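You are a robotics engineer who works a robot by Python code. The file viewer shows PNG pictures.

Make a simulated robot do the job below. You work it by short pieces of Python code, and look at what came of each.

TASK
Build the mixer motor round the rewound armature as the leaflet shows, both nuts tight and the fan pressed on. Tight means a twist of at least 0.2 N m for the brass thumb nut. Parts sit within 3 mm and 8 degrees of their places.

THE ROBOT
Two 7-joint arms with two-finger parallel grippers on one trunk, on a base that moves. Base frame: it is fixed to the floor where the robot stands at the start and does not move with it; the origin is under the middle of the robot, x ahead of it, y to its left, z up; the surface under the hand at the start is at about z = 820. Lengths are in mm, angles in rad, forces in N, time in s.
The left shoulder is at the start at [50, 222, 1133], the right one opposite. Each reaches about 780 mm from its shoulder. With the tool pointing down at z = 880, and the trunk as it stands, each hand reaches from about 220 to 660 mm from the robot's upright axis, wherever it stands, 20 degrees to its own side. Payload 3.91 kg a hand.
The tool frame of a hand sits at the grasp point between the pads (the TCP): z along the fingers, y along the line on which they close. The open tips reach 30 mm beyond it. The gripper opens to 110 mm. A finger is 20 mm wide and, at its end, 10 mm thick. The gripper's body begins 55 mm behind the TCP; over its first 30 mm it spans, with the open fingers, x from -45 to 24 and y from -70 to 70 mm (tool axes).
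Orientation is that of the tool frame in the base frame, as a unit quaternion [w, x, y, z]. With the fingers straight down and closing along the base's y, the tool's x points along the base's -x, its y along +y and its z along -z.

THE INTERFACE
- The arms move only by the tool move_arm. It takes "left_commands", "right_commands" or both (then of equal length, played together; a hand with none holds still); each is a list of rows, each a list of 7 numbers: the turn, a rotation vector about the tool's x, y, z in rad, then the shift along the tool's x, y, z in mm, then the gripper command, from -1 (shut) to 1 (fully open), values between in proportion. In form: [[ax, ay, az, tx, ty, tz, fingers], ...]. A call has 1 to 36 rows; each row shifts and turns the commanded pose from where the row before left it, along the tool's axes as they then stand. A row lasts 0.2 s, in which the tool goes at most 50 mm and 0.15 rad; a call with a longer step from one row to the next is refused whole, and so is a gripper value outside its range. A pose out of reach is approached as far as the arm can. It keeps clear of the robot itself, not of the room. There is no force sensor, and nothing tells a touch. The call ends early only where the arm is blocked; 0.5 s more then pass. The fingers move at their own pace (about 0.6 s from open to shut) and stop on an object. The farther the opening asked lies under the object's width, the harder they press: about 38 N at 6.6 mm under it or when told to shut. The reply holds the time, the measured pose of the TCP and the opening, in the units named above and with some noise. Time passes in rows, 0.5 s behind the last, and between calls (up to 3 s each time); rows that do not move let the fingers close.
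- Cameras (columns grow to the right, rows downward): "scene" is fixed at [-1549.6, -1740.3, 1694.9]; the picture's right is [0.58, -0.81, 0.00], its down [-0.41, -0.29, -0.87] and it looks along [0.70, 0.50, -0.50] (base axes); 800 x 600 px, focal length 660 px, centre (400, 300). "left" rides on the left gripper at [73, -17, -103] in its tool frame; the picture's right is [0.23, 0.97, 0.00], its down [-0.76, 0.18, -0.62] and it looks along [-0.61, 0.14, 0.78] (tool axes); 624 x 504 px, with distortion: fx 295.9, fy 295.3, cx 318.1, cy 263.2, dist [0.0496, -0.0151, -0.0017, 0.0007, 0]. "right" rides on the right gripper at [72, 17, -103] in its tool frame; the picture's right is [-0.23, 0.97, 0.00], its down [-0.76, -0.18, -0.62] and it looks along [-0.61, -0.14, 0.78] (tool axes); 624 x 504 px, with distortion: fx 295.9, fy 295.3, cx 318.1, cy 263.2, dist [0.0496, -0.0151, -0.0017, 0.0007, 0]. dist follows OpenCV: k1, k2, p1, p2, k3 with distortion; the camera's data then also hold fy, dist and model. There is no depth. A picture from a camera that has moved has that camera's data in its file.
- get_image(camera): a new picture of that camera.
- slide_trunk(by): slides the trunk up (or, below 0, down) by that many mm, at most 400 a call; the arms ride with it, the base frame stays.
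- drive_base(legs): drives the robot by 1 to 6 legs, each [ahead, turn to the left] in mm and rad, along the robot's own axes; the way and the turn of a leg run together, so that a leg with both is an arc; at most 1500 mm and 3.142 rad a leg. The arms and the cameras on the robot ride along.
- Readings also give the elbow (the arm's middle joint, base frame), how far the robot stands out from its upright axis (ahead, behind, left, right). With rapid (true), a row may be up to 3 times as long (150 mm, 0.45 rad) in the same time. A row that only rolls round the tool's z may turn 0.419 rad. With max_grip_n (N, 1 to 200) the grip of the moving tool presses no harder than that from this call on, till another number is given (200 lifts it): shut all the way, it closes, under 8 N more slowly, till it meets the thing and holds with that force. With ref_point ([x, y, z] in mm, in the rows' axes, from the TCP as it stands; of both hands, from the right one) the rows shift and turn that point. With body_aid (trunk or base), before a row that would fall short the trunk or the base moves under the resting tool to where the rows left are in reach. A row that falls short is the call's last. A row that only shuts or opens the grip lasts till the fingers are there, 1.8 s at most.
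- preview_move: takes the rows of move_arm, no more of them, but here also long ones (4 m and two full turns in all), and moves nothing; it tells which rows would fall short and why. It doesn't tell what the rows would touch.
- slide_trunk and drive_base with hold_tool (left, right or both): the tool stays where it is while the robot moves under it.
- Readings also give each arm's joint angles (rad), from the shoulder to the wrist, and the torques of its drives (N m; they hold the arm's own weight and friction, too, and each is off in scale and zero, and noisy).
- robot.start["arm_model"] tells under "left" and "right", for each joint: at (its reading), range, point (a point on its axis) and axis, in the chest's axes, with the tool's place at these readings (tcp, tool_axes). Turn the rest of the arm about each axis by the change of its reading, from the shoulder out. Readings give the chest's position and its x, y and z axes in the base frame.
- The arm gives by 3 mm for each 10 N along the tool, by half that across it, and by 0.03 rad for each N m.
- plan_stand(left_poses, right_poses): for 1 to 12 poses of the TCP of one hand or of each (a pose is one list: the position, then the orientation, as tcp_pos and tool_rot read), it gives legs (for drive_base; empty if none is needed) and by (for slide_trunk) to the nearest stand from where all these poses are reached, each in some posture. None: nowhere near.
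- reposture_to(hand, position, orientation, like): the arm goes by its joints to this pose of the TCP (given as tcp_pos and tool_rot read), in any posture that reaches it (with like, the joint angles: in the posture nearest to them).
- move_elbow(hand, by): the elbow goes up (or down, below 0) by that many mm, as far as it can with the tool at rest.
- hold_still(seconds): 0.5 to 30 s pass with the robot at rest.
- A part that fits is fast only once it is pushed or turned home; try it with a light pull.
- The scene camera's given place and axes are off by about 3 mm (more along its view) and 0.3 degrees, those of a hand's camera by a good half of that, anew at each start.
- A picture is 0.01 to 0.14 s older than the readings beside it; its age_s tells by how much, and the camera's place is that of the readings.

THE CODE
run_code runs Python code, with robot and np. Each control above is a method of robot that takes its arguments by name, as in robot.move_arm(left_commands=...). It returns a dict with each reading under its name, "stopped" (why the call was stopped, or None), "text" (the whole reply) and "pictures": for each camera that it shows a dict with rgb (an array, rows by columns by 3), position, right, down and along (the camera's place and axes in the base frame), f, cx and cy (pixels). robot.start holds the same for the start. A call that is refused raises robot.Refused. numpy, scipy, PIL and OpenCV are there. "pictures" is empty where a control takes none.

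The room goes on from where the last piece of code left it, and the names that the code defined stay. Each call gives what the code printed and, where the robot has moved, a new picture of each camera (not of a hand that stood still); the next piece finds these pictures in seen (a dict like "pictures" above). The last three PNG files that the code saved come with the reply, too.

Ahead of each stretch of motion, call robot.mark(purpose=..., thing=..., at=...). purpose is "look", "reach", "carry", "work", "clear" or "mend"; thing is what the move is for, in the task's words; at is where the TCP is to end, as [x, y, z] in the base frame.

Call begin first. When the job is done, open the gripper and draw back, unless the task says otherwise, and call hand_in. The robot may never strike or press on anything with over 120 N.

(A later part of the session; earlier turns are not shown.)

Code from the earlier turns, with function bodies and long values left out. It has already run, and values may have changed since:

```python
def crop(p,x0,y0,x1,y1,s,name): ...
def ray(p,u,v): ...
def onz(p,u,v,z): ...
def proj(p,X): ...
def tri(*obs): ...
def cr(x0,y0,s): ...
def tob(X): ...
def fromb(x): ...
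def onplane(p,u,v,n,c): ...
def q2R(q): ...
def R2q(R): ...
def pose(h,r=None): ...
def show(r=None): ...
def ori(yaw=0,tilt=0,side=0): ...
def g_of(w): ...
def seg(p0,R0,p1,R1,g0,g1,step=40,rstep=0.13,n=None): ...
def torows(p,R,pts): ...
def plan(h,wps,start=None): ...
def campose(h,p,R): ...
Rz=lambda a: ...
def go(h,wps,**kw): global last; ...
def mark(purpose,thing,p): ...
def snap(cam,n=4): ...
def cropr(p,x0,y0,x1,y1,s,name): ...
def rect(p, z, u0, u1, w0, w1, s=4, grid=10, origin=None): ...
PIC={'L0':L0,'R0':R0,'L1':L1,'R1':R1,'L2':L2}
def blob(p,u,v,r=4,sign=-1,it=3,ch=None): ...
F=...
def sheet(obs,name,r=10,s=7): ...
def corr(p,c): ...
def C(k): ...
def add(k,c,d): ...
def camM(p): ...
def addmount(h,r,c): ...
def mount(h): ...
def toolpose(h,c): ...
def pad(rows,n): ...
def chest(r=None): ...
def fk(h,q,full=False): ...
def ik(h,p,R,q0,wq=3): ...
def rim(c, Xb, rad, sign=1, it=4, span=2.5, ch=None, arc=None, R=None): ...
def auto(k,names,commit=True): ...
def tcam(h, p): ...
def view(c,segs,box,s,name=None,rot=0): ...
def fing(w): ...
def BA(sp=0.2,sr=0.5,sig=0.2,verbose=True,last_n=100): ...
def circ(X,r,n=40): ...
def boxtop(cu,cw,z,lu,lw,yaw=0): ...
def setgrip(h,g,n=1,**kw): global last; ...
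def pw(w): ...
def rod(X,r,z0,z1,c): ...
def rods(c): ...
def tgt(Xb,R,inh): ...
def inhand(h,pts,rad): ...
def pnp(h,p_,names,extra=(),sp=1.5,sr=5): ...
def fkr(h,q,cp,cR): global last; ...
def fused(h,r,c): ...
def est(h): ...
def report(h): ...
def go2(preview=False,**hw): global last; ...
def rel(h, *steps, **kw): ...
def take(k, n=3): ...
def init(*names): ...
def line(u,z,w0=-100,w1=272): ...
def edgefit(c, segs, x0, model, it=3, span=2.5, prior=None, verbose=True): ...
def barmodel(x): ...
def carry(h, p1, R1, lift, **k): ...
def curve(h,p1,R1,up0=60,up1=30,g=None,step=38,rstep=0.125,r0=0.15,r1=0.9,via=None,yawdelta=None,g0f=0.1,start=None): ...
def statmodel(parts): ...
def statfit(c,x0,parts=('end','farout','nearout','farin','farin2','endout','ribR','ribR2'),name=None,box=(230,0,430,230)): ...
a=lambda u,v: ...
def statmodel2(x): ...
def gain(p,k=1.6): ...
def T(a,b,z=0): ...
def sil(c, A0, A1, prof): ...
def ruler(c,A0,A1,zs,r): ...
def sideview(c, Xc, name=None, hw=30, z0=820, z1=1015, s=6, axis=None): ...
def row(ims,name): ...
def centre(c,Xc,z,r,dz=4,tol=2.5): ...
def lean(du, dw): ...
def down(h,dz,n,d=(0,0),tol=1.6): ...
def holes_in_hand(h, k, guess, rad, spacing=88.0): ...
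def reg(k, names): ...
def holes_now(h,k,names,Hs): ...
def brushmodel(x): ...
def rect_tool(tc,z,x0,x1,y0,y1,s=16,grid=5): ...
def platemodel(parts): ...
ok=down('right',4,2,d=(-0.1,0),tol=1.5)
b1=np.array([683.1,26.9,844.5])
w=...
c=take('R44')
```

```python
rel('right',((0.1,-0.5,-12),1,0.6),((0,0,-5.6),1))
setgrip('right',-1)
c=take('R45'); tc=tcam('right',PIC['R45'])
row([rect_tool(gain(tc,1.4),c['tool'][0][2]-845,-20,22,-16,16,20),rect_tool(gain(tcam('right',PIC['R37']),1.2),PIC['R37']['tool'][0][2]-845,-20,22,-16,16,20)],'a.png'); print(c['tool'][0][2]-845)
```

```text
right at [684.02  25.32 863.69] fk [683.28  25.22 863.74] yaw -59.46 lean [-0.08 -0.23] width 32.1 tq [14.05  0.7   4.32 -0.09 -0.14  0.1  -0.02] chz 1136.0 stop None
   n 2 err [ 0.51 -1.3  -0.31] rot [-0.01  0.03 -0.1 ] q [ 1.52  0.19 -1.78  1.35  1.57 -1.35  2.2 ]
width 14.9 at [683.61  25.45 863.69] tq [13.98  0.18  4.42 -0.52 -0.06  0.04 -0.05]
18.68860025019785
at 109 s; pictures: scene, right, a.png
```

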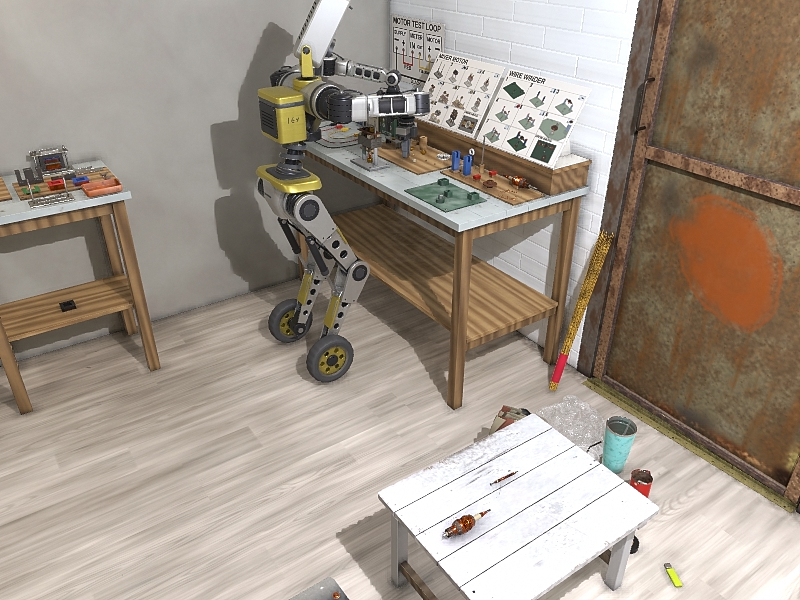

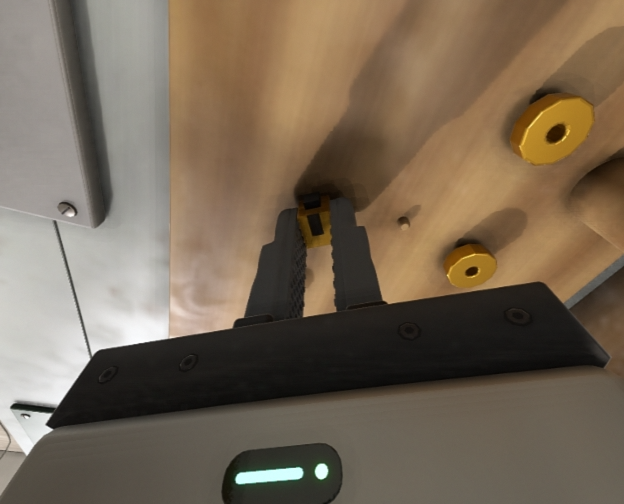

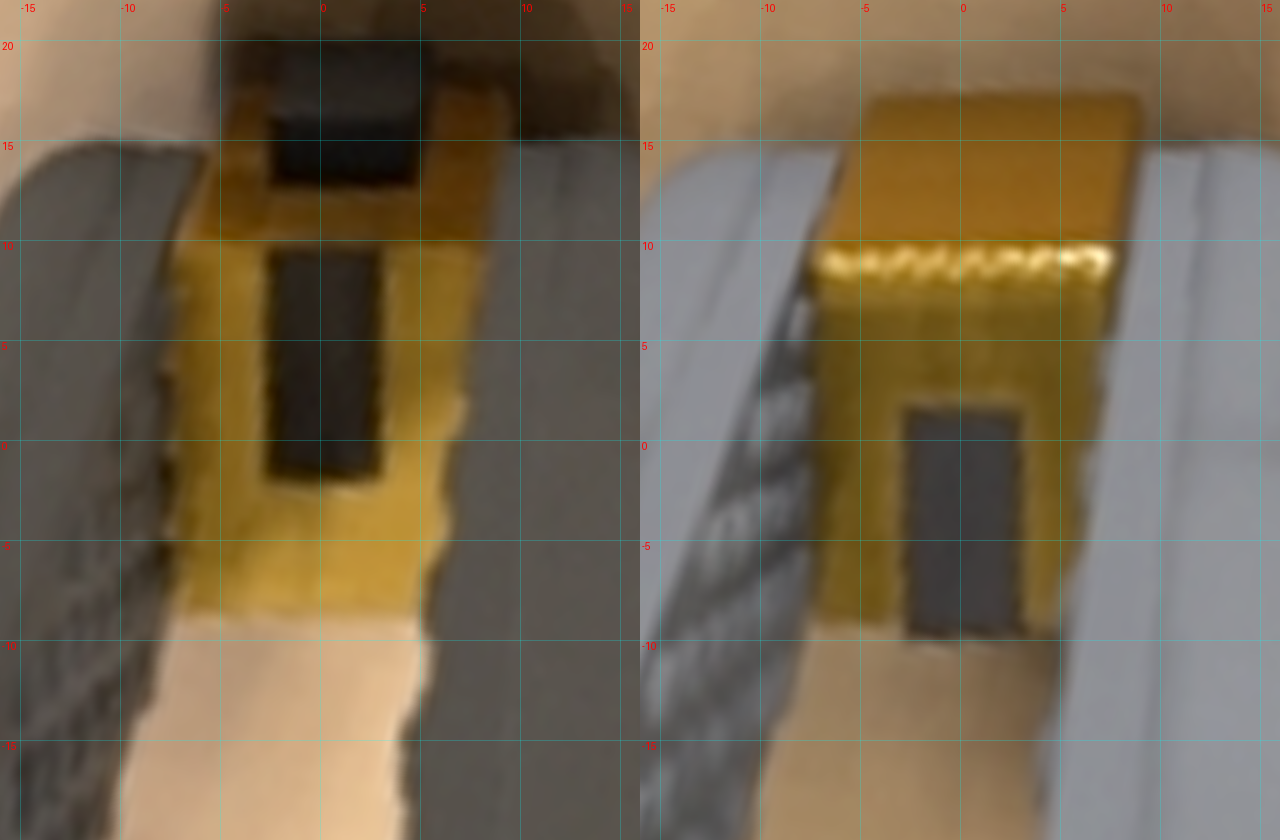

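```python
Rg=PIC['R45']['tool'][1]; bb1=np.array([0.3,0.25,36.6])
Rn=Rz(90.1+59.46)@Rg
tp=tgt([523.6,57.4+25.1,980],Rn,bb1)
w=curve('right',tp+[0,0,28],Rn,up0=215,up1=25,via=[(620,50,1095)],yawdelta=149.56,r0=0.08,r1=0.92,rstep=0.14)
w=w[:-2]+[dict(p=tp+[0,0,27],R=Rn,n=1),dict(p=tp+[0,0,16],n=1),dict(p=tp+[0,0,5],n=1),dict(p=tp,n=1)]; pw(w)
mark('carry','second brush',tp)
go2(right=w)
c=take('R46')
rect(gain(c,1.3),958,490,560,-5,115,10,5).save('a.png')
```

```text
[[684.0, 25.0, 868.0], [683.0, 26.0, 880.0], [683.0, 26.0, 894.0], [682.0, 26.0, 909.0], [681.0, 26.0, 924.0], [680.0, 27.0, 938.0], [678.0, 28.0, 953.0], [676.0, 28.0, 967.0], [673.0, 30.0, 982.0], [669.0, 31.0, 996.0], [664.0, 33.0, 1009.0], [658.0, 35.0, 1023.0], [650.0, 38.0, 1035.0], [641.0, 41.0, 1046.0], [631.0, 45.0, 1056.0], [619.0, 49.0, 1063.0], [606.0, 54.0, 1068.0], [592.0, 59.0, 1071.0], [579.0, 64.0, 1071.0], [565.0, 68.0, 1070.0], [551.0, 73.0, 1066.0], [538.0, 78.0, 1061.0], [528.0, 81.0, 1054.0], [524.0, 83.0, 1044.0], [524.0, 83.0, 1033.0], [524.0, 83.0, 1022.0], [524.0, 83.0, 1017.0]]
right at [ 523.52   83.91 1015.43] fk [ 523.34   83.26 1015.08] yaw 89.72 lean [0.24 0.38] width 14.9 tq [11.23  1.54  4.67 -0.71 -0.14  0.08  0.05] chz 1137.9 stop None
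   n 27 err [-0.2   1.21 -1.17] rot [ 0.24 -0.05 -0.36] q [ 1.72  0.12 -1.48  1.86  1.74 -1.63  0.18]
at 115 s; pictures: scene, right, a.png
```

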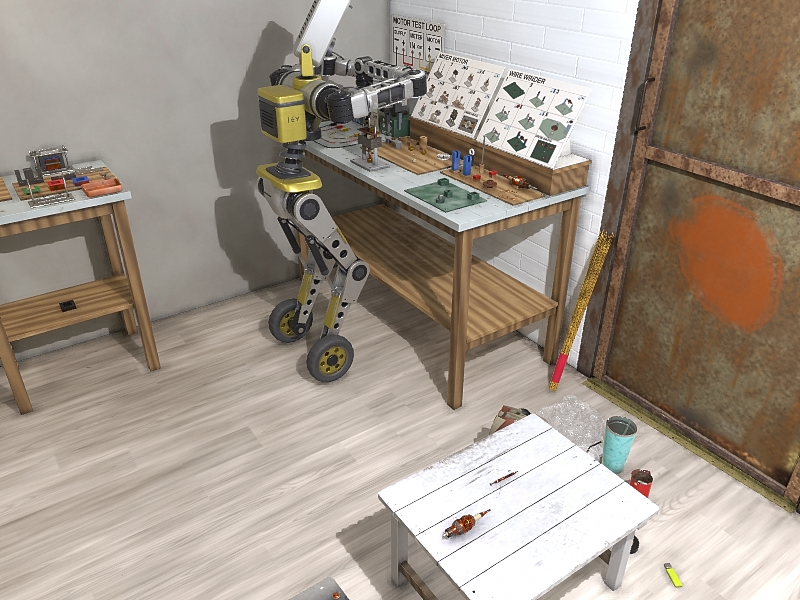

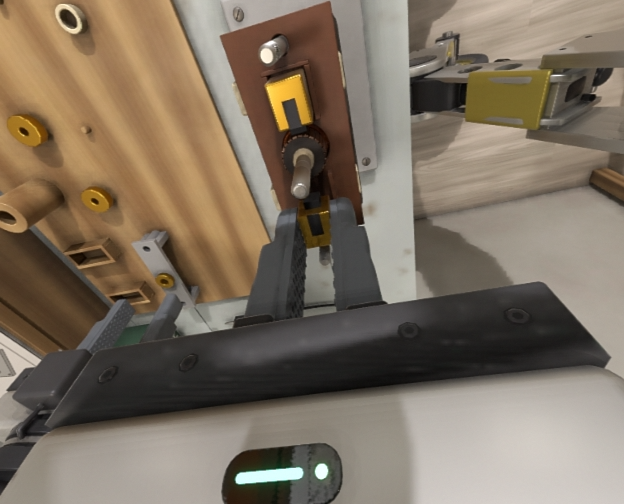

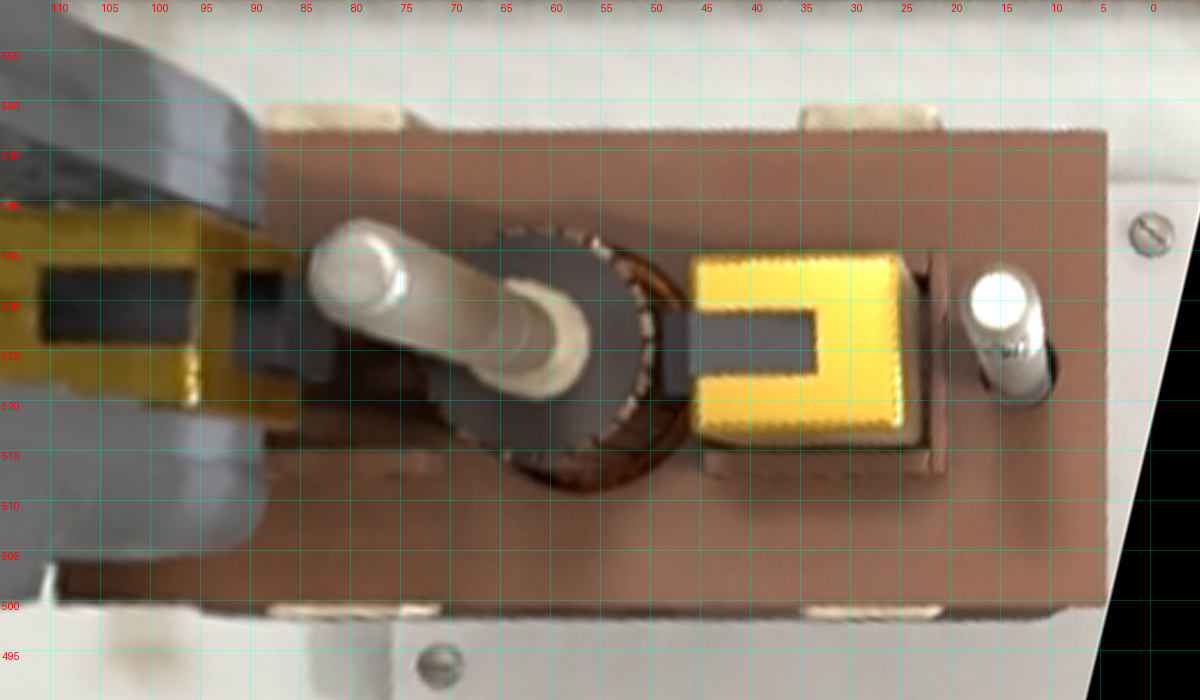

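```python
def pm2(x):
    T=lambda a,b,z=0:fromb(np.array([x[0],x[1],x[2]+z])+Rz(x[3])@np.array([a,b,0.]))
    return [(T(24,-51),T(24,-39)),(T(24,-19),T(24,12)),(T(-22,-53),T(22,-53)),(T(-24,-53),T(-24,-49.5)),(T(-24,42),T(-24,51)),(T(-8.6,17,5),T(-8.6,28,5))]
xp=edgefit(c,[0]*6,[523.3,57,957.5,0],pm2,prior=[5,5,0.7,0.5],span=1.3,it=3); p,R=c['tool']; d=xp[:3]+Rz(xp[3])@[0,25.2,0]-tob(p+R@bb1); print(d)
view(gain(c),[list(s) for s in pm2(xp)],(205,0,385,250),4.5,'b.png')
p,R=est('right'); Rn=lean(-0.2,-0.2)@Rz(0.2)@R; b0=tob(p+R@bb1)
go2(right=[dict(p=tgt(b0+[d[0],d[1],-3],Rn,bb1),R=Rn,n=1),dict(p=tgt(b0+[d[0],d[1],-13],Rn,bb1),n=2)])
c=take('R47'); xp=edgefit(c,[0]*5,xp,lambda x:[pm2(x)[i] for i in (0,1,2,4,5)],prior=[5,5,0.5,0.3],span=1.5,it=3); p,R=c['tool']; d=xp[:3]+Rz(xp[3])@[0,25.2,0]-tob(p+R@bb1); print(d)
rect(gain(c,1.8),963,508,540,60,95,30,1).save('a.png')
```

```text
fit [523.27  57.26 957.17  -0.1 ] res [ 0.05 -0.    0.01 -0.04  0.11 -0.1 ]
[ -0.12  -1.39 -21.66]
right at [ 524.18   81.72 1002.89] fk [ 524.47   81.43 1002.7 ] yaw 90.15 lean [-0.   -0.07] width 14.9 tq [10.85  1.28  4.51 -0.67 -0.17  0.07  0.04] chz 1137.9 stop None
   n 3 err [ 0.64 -0.91  0.46] rot [-0.26  0.04  0.24] q [ 1.7   0.13 -1.5   1.87  1.71 -1.62  0.17]
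fit [523.43  56.59 957.14  -0.1 ] res [ 0.01  0.01 -0.01  0.04 -0.1 ]
[-0.46  0.4  -9.15]
at 116 s; pictures: scene, right, b.png, a.png
```

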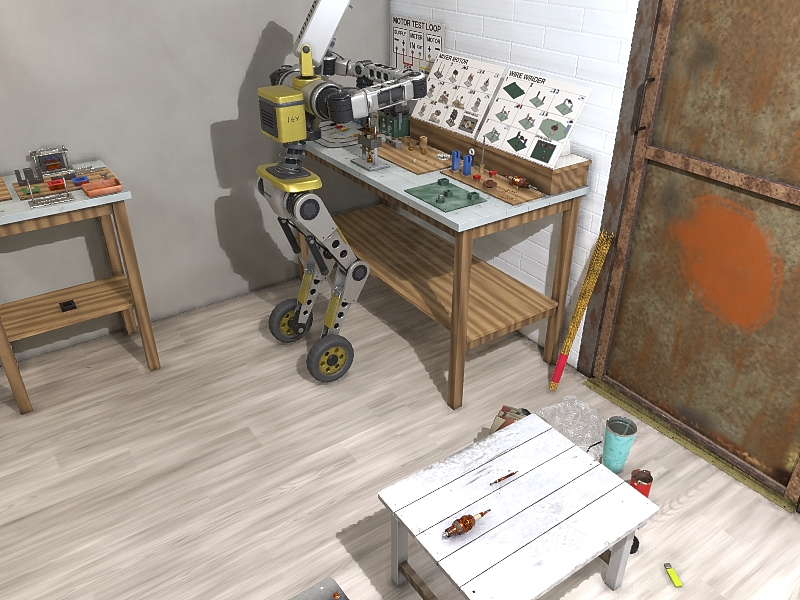

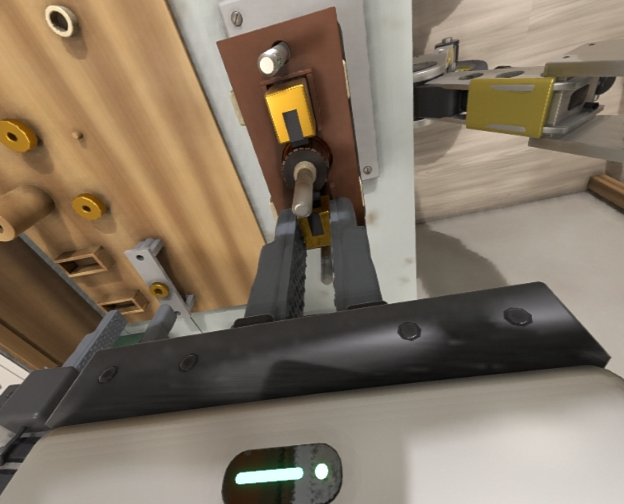

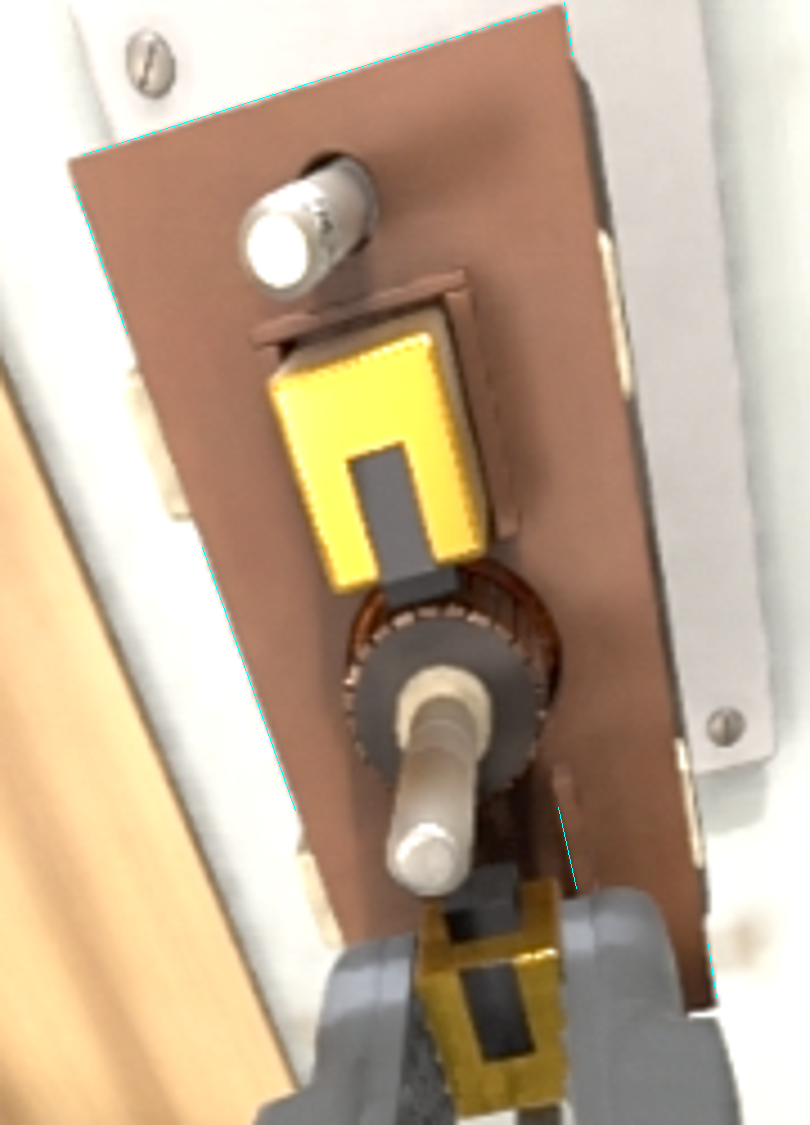

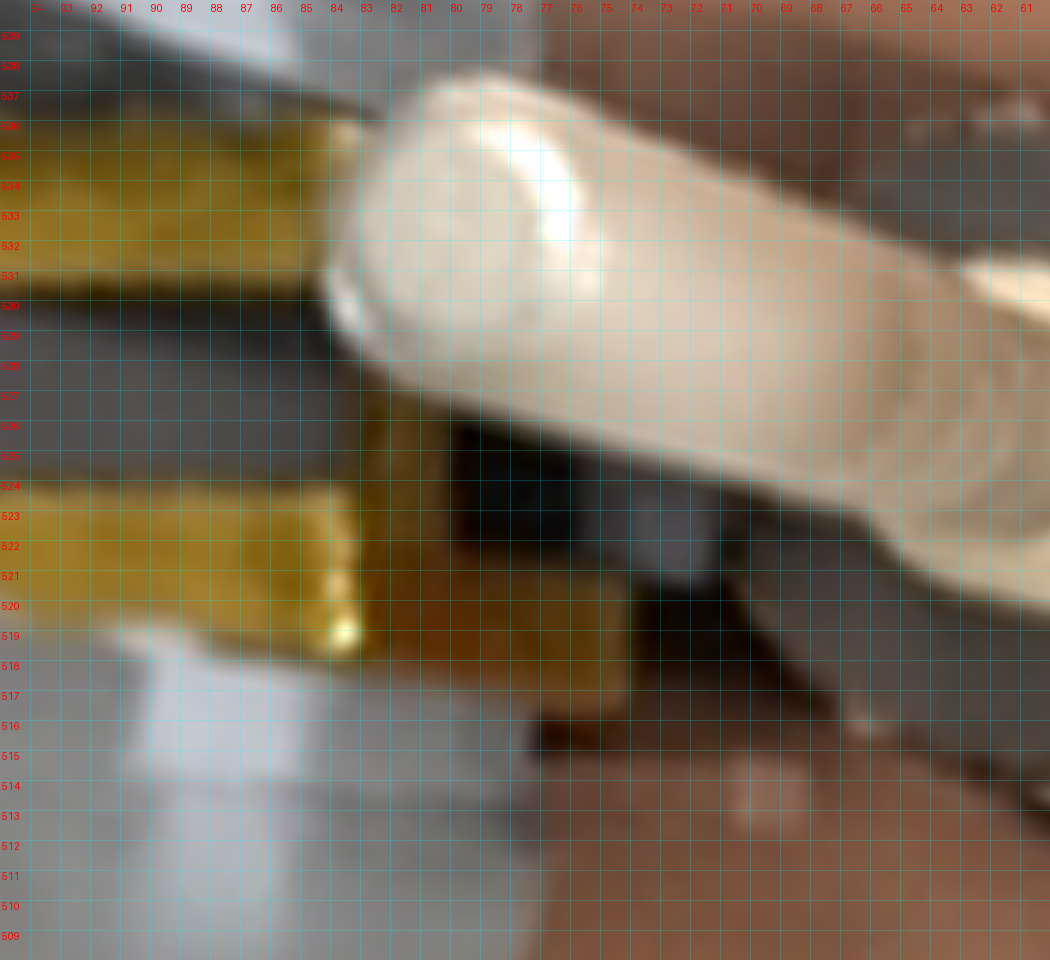

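```python
rel('right',((-0.7,-0.1,-1.2),1))
c=take('R48'); xp=edgefit(c,[0]*5,xp,lambda x:[pm2(x)[i] for i in (0,1,2,4,5)],prior=[5,5,0.5,0.3],span=1.5,it=3); p,R=c['tool']; d=xp[:3]+Rz(xp[3])@[0,25.2,0]-tob(p+R@bb1); print(d)
if abs(d[0]-0.1)<0.35 and abs(d[1]-0.5)<0.7:
    ok=down('right',4,2,tol=1.5)
    if ok: down('right',4.5,2)
c=take('R49'); rect(gain(c,1.8),963,508,540,60,95,30,1).save('a.png')
```

```text
right at [ 523.43   81.34 1001.53] fk [ 523.86   81.   1001.41] yaw 90.24 lean [0.06 0.02] width 14.9 tq [10.92  1.08  4.61 -0.86 -0.11  0.06  0.01] chz 1137.9 stop None
   n 1 err [-0.05 -0.3  -0.16] rot [ 0.09 -0.07  0.09] q [ 1.69  0.13 -1.5   1.87  1.71 -1.62  0.18]
fit [523.27  57.22 957.65   0.08] res [ 0.01  0.06  0.01 -0.12 -0.28]
[ 0.    1.38 -7.26]
at 116 s; pictures: scene, a.png
```

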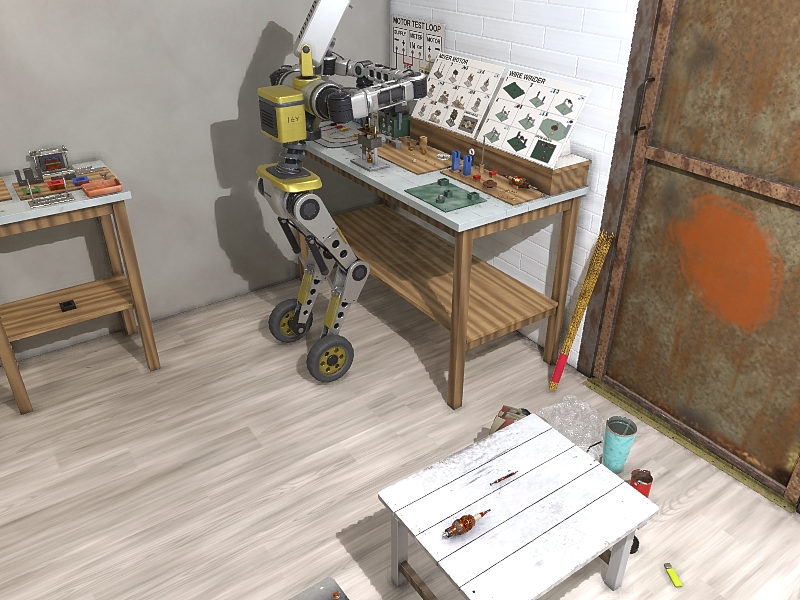

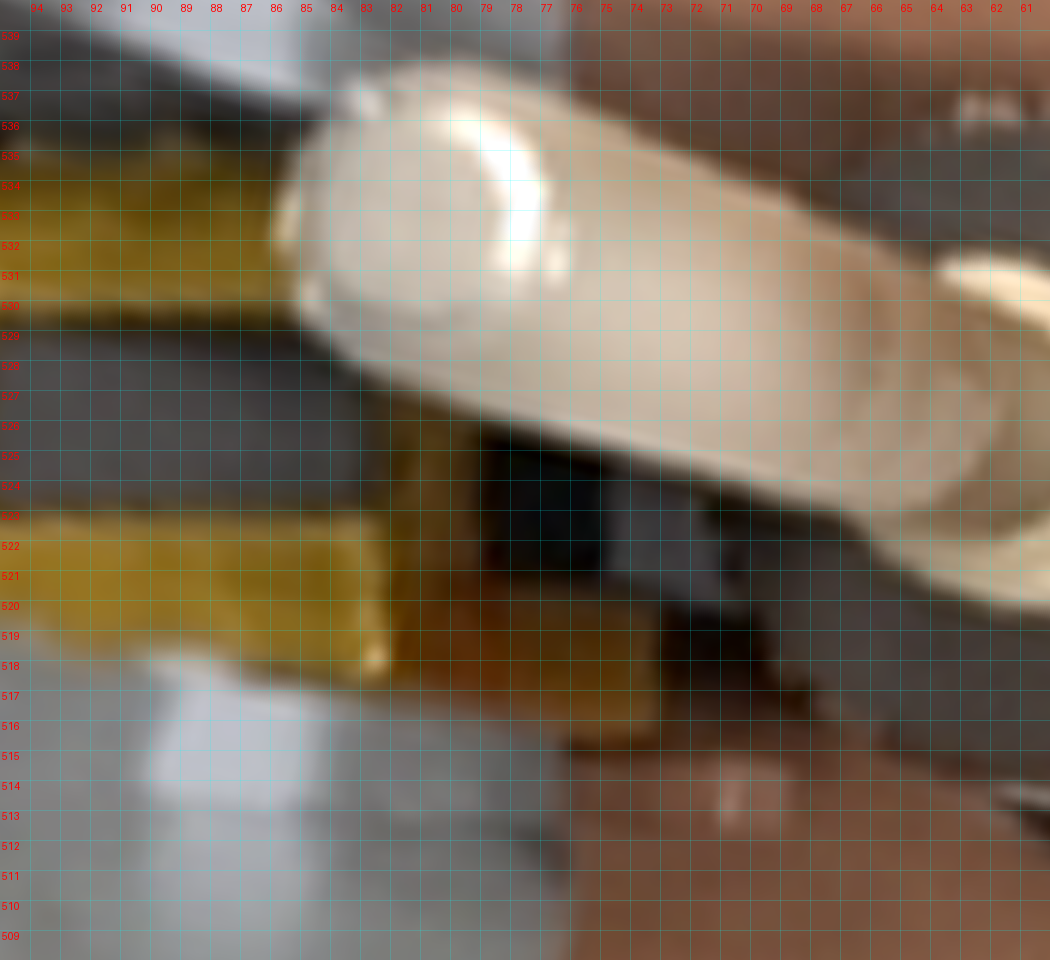

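```python
rel('right',((0,0.55,-0.3),1),((0,0,-3.7),2))
if tob(est('right')[0])[2]<998.8: down('right',4.3,2)
c=take('R50'); rect(gain(c,1.5),963,495,555,40,115,14,5).save('a.png')
```

```text
right at [523.61  82.41 997.6 ] fk [523.51  81.86 997.38] yaw 90.20 lean [ 0.02 -0.04] width 14.9 tq [11.02  1.14  4.57 -0.57 -0.13  0.08  0.04] chz 1137.9 stop None
   n 3 err [0.16 0.52 0.09] rot [-0.07  0.04 -0.04] q [ 1.69  0.12 -1.51  1.87  1.7  -1.61  0.18]
right at [523.54  82.39 995.45] fk [523.37  81.87 994.55] yaw 90.16 lean [ 0.09 -0.03] width 14.9 tq [10.16  1.06  3.87 -0.71 -0.11  0.1  -0.01] chz 1137.9 stop None
   n 2 err [-0.07 -0.01  2.14] rot [ 0.02 -0.07 -0.04] q [ 1.68  0.12 -1.51  1.87  1.7  -1.61  0.18]
at 118 s; pictures: scene, right, a.png
```

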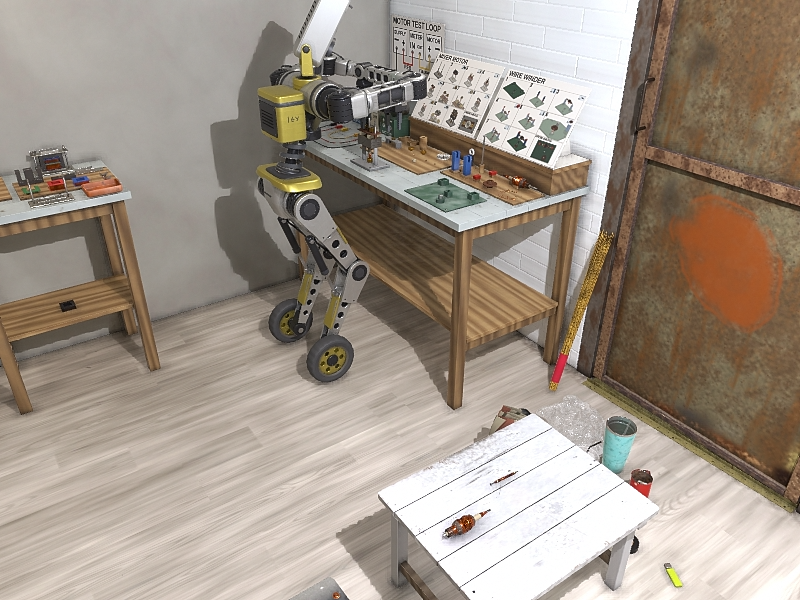

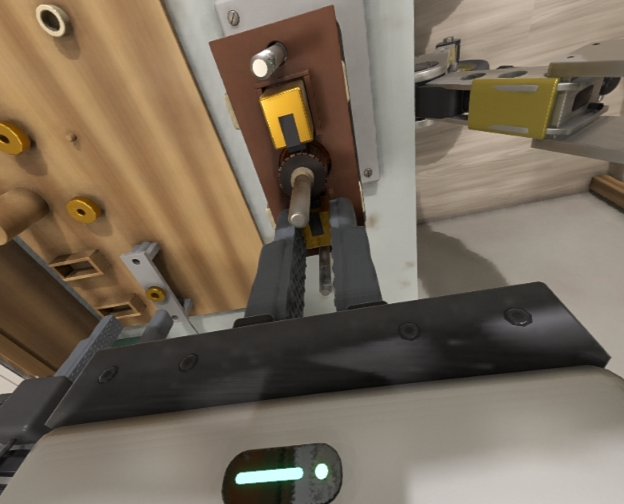

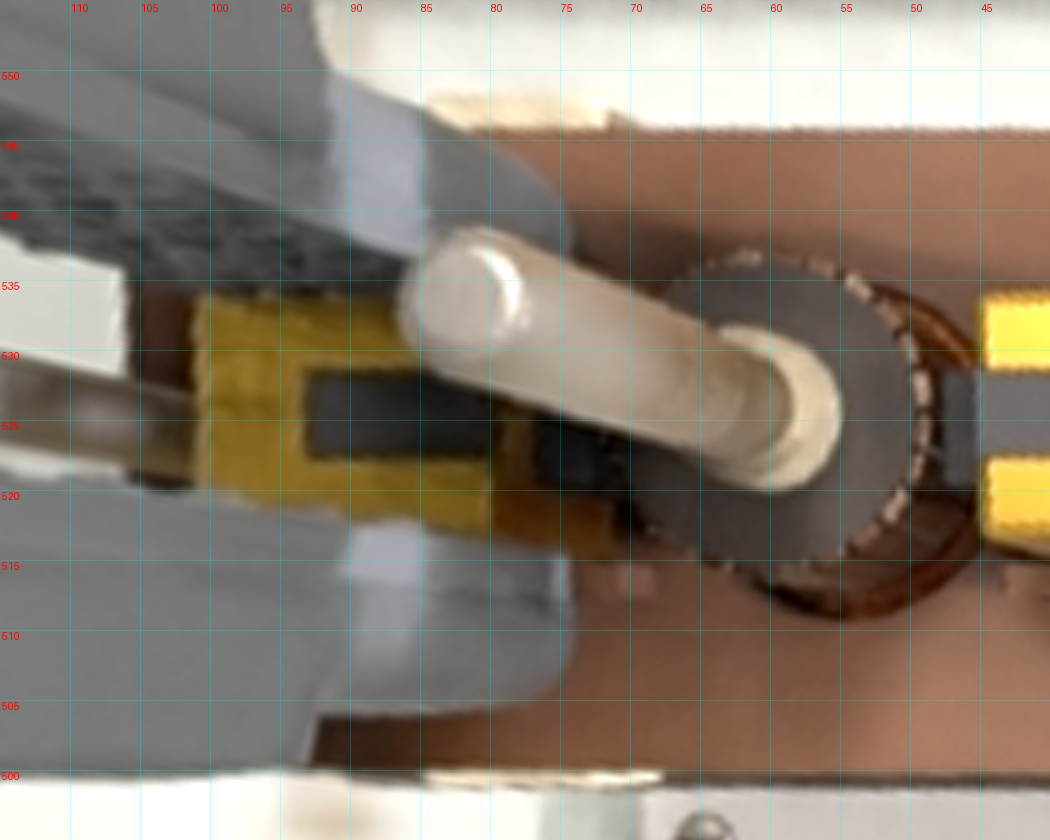

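```python
mark('clear','second brush',(523.5,82,1050))
rel('right',((0,0,2.0),1,0,g_of(22)),((0,0,1),1,0,g_of(30)))
sp=F['spacer']
w=carry('right',[sp[0],sp[1],876],ori(90),54,up0=15,up1=130,g=g_of(32),via=[(620,15,1065)]); pw(w)
mark('reach','spacer',[sp[0],sp[1],858.3])
go2(right=w)
c=take('R51'); auto('R51',['spacer','nutB'])
for k in ('R46','R47','R50'):
    cc=C(k); print(k,rim(cc,[523.5,57.3,973.5],10.7,sign=0,arc=(100,330))[1:],rim(cc,[523.5,57.3,977],5,sign=-1,arc=(150,330))[1:])
rect(gain(c,1.2),835.5,667,697,-52,-17,20,5).save('a.png')
```

```text
right at [523.57  82.47 997.56] fk [523.49  81.71 996.85] yaw 90.17 lean [0.07 0.04] width 29.7 tq [11.64  0.9   4.81 -0.93  0.   -0.07  0.01] chz 1137.9 stop None
   n 2 err [ 0.03  0.07 -0.89] rot [0.07 0.02 0.01] q [ 1.68  0.13 -1.51  1.87  1.7  -1.61  0.18]
[[524.0, 82.0, 1006.0], [524.0, 82.0, 1019.0], [524.0, 82.0, 1035.0], [524.0, 82.0, 1052.0], [542.0, 69.0, 1058.0], [572.0, 48.0, 1054.0], [601.0, 28.0, 1043.0], [627.0, 9.0, 1025.0], [649.0, -8.0, 1000.0], [666.0, -20.0, 969.0], [676.0, -28.0, 935.0], [681.0, -31.0, 902.0], [682.0, -32.0, 883.0], [682.0, -32.0, 876.0]]
right at [680.97 -31.63 875.44] fk [680.73 -31.33 876.21] yaw 89.92 lean [ 0.12 -0.29] width 31.6 tq [13.82  0.07  4.63  0.47 -0.13  0.07  0.02] chz 1139.4 stop None
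   n 14 err [-0.8   0.14 -0.56] rot [-0.29 -0.12 -0.08] q [ 1.44  0.39 -1.62  1.5   1.45 -1.46 -0.44]
R51 spacer [681.71 -31.63 835.63] dia 11.11 0.1
R51 nutB [771.99  24.72 841.17] dia 6.84 0.1
R46 (array([523.61,  56.31, 973.5 ]), np.float64(10.716557980871459), np.float64(0.20024673763699236)) (array([523.23,  55.32, 977.  ]), np.float64(4.890752074538906), np.float64(0.09747973516443209))
R47 (array([523.76,  55.86, 973.5 ]), np.float64(10.825919211275039), np.float64(0.1656277100918248)) (array([523.31,  54.62, 977.  ]), np.float64(4.918300961017175), np.float64(0.07071858203914991))
R50 (array([523.8 ,  56.56, 973.5 ]), np.float64(11.155283642050827), np.float64(0.36614591052239653)) (array([523.34,  54.89, 977.  ]), np.float64(4.876794486064123), np.float64(0.09016538509789232))
at 122 s; pictures: scene, right, a.png
```

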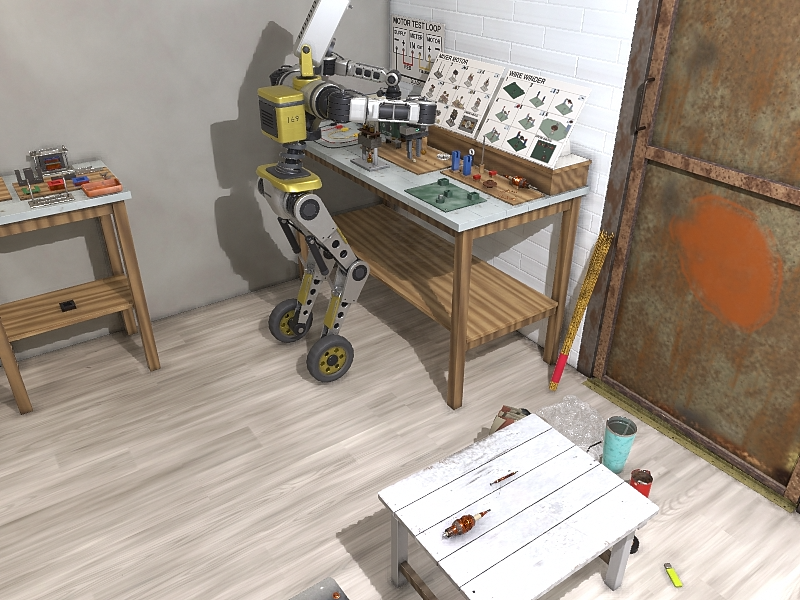

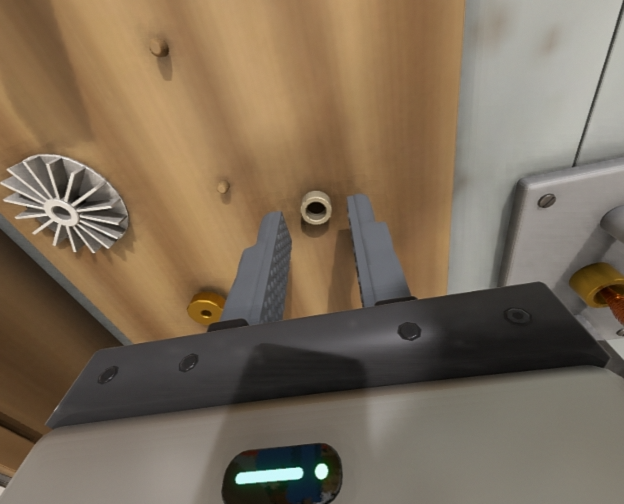

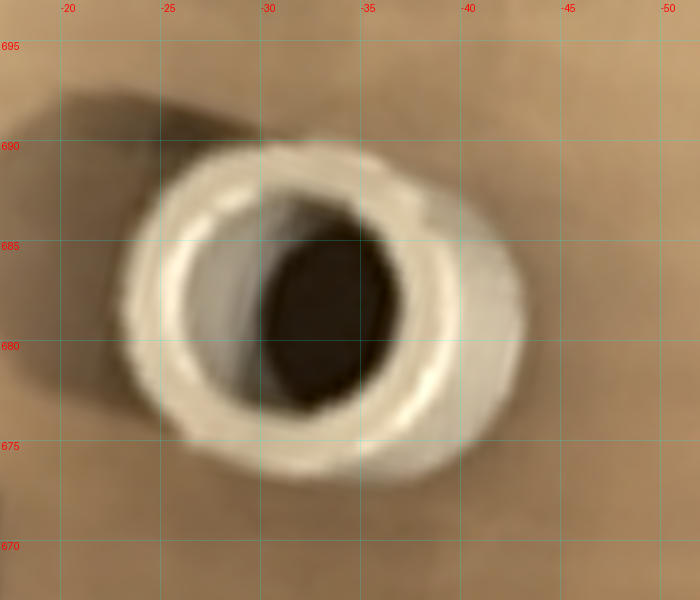

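```python
rel('right',((0.7,0.1,-12),1),((0,0,-4.7),1))
setgrip('right',-1)
c=take('R52'); p,R=c['tool']
uv,X,r,e=rim(c,[681.7,-31.5,835.6],5.55); ring=R.T@(fromb(X)-p); print(uv,X,2*r,ring)
crop(PIC['R52'],280,180,350,250,12,'a.png')
```

```text
right at [680.77 -31.72 861.03] fk [681.03 -31.21 861.3 ] yaw 89.91 lean [ 0.21 -0.3 ] width 31.6 tq [13.32  0.55  4.56  0.43 -0.19  0.1  -0.05] chz 1139.5 stop None
   n 2 err [-0.91 -0.18  2.29] rot [-0.01 -0.08 -0.01] q [ 1.42  0.38 -1.66  1.49  1.44 -1.43 -0.45]
width 16.0 at [680.67 -31.85 860.52] tq [13.83 -0.01  4.57  0.4  -0.09  0.01  0.  ]
[317.27 225.92] [680.62 -31.09 835.6 ] 11.134056446048165 [-0.9   0.14 24.91]
at 123 s; pictures: scene, right, a.png
```

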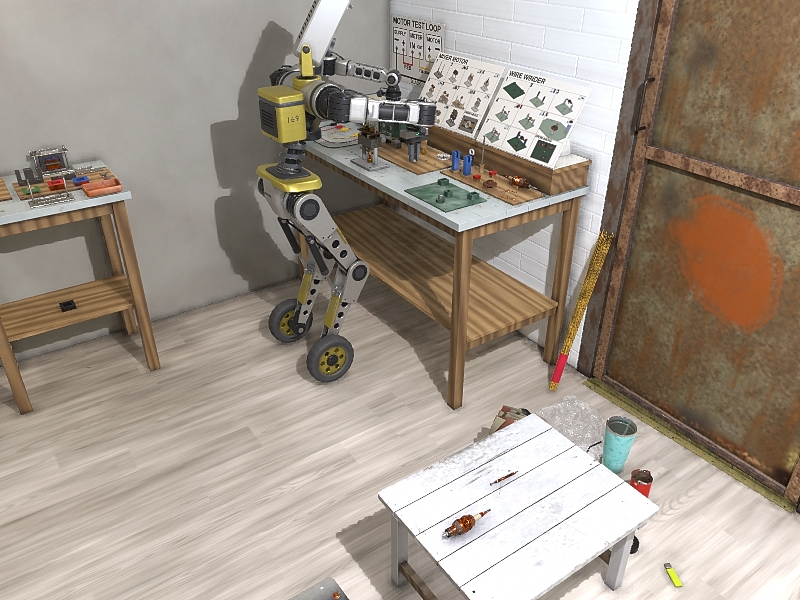

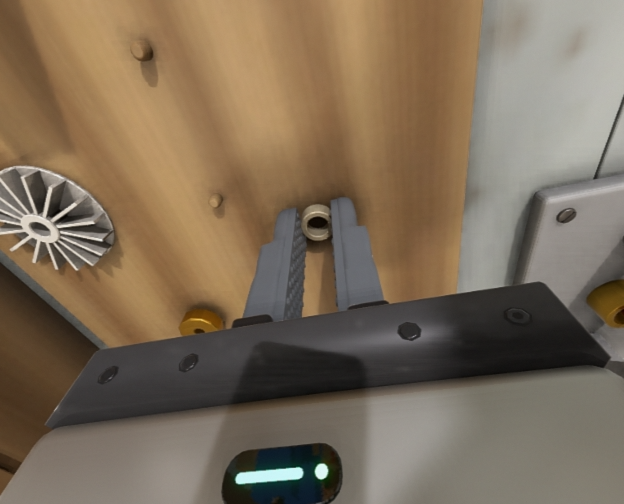

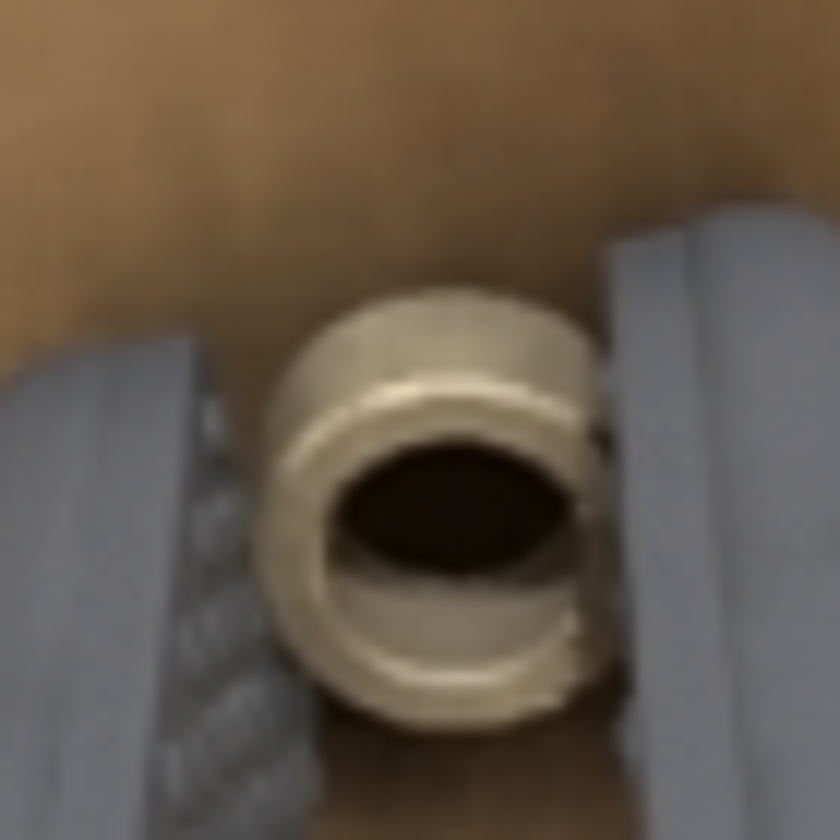

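```python
Rg=R; dn=Rg.T@np.array([0,0,-1.]); rb=ring+8*dn
tp=tgt([523.7,56.6,1020],Rg,rb)
w=curve('right',tp,Rg,up0=230,up1=30,via=[(600,15,1095)]); pw(w)
mark('carry','spacer',tp)
go2(right=w)
c=take('R53'); p,R=c['tool']; print(rim(c,tob(p+R@ring),5.55),tob(p+R@ring))
crop(gain(PIC['R53'],1.2),265,100,375,250,8,'a.png')
row([rect(C(k),1010.5,513,535,46,68,16,2) for k in ('R38','R46','R50','L34')],'b.png')
```

```text
[[681.0, -32.0, 872.0], [680.0, -31.0, 900.0], [677.0, -30.0, 935.0], [671.0, -26.0, 970.0], [661.0, -21.0, 1004.0], [646.0, -12.0, 1036.0], [624.0, 0.0, 1061.0], [596.0, 16.0, 1075.0], [565.0, 33.0, 1079.0], [538.0, 48.0, 1071.0], [525.0, 55.0, 1059.0], [524.0, 56.0, 1053.0]]
right at [ 525.52   54.67 1053.43] fk [ 525.59   54.38 1053.59] yaw 89.94 lean [-0.11  0.06] width 16.0 tq [10.62  1.47  4.33 -1.26 -0.16  0.06 -0.05] chz 1137.5 stop None
   n 12 err [ 1.77 -1.17  0.52] rot [0.39 0.32 0.01] q [ 1.79  0.21 -1.42  1.89  1.84 -1.69  0.14]
(array([319.1 , 225.33]), array([ 524.36,   55.47, 1028.52]), np.float64(5.91388703130192), np.float64(0.49115977901451)) [ 525.32   55.61 1028.52]
at 126 s; pictures: scene, right, a.png, b.png
```

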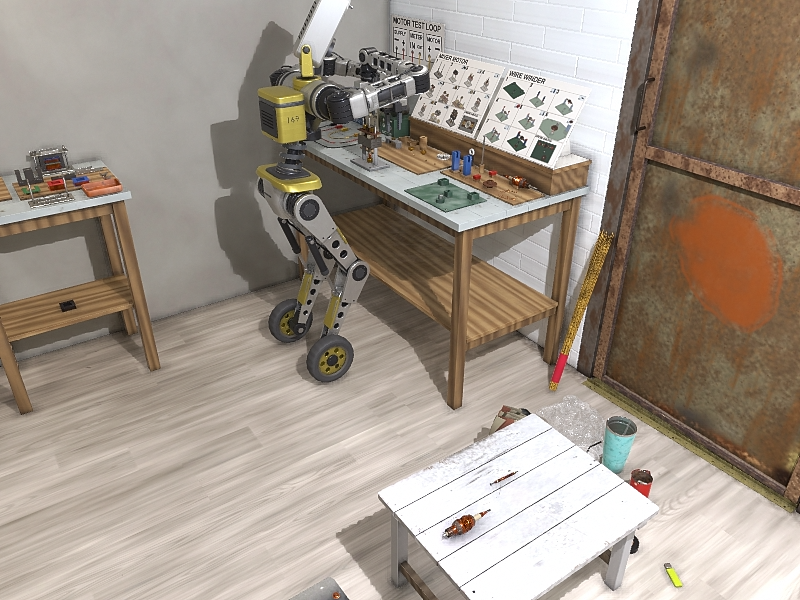

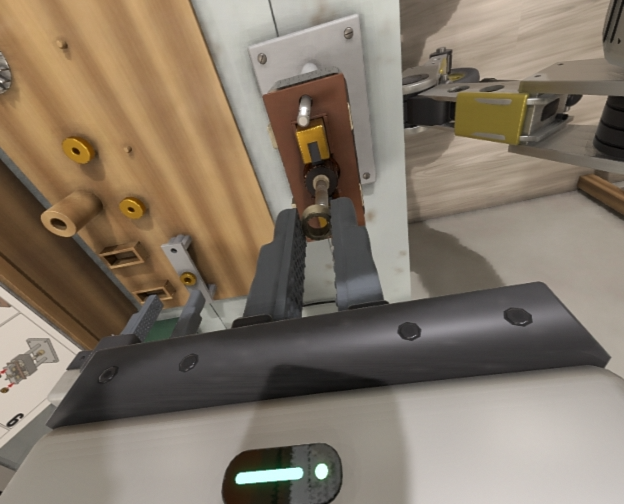

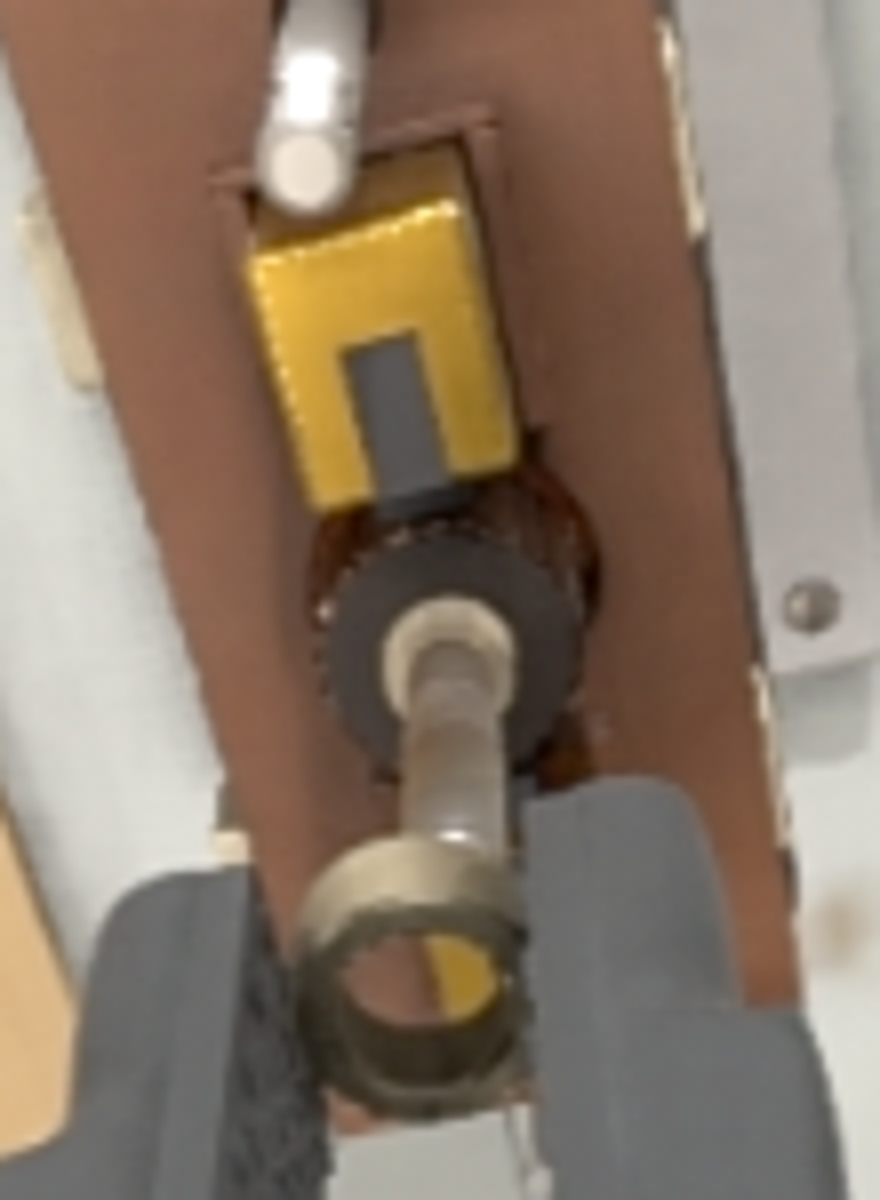

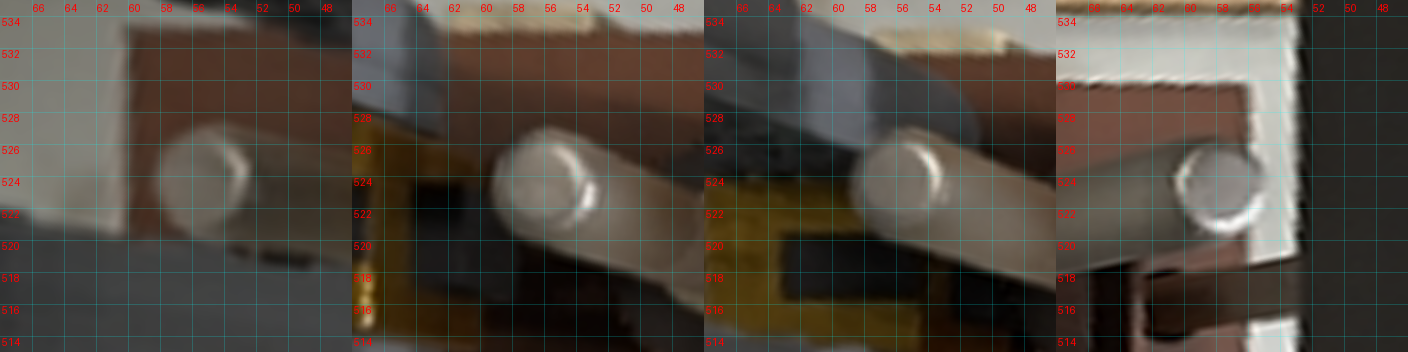

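```python
s1=rim(c,[523.5,56.3,973.5],4.9,sign=-1,arc=(190,350)); s2=rim(c,[523.5,56.3,973.5],10.7,sign=0,arc=(140,380)); print(s1[1:],s2[1:])
d=(s1[1]+s2[1])/2-tob(p+R@rb); print(d)
rel('right',((d[0],d[1],-5),1),((0,0,-10),2))
z=tob(est('right')[0])[2]
if z<1040: rel('right',((0,0,-20),3),((0,0,-4),1))
c=take('R54'); p,R=c['tool']; print(tob(p+R@rb))
rect(gain(c,1.4),973.5,503,545,20,90,16,2).save('a.png')
```

```text
(array([523.4 ,  56.85, 973.5 ]), np.float64(5.324114064019644), np.float64(0.007076532237171376)) (array([523.25,  56.34, 973.5 ]), np.float64(10.949363622340364), np.float64(0.31864120170662213))
[ -1.96   0.93 -47.02]
right at [ 523.81   54.64 1037.58] fk [ 523.91   54.56 1038.03] yaw 89.87 lean [-0.14 -0.02] width 16.0 tq [10.62  1.5   4.3  -1.04 -0.15  0.09 -0.01] chz 1137.5 stop None
   n 3 err [ 0.25 -0.97 -0.85] rot [-0.08  0.02 -0.07] q [ 1.76  0.22 -1.44  1.92  1.81 -1.67  0.15]
right at [ 523.57   54.97 1014.09] fk [ 523.5    55.27 1014.13] yaw 89.91 lean [-0.15  0.1 ] width 16.0 tq [11.05  1.35  4.48 -0.87 -0.11  0.08  0.03] chz 1137.5 stop None
   n 4 err [-0.24  0.33  0.52] rot [0.12 0.01 0.05] q [ 1.72  0.22 -1.48  1.94  1.75 -1.63  0.16]
[523.31  55.97 981.18]
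at 128 s; pictures: scene, right, a.png
```

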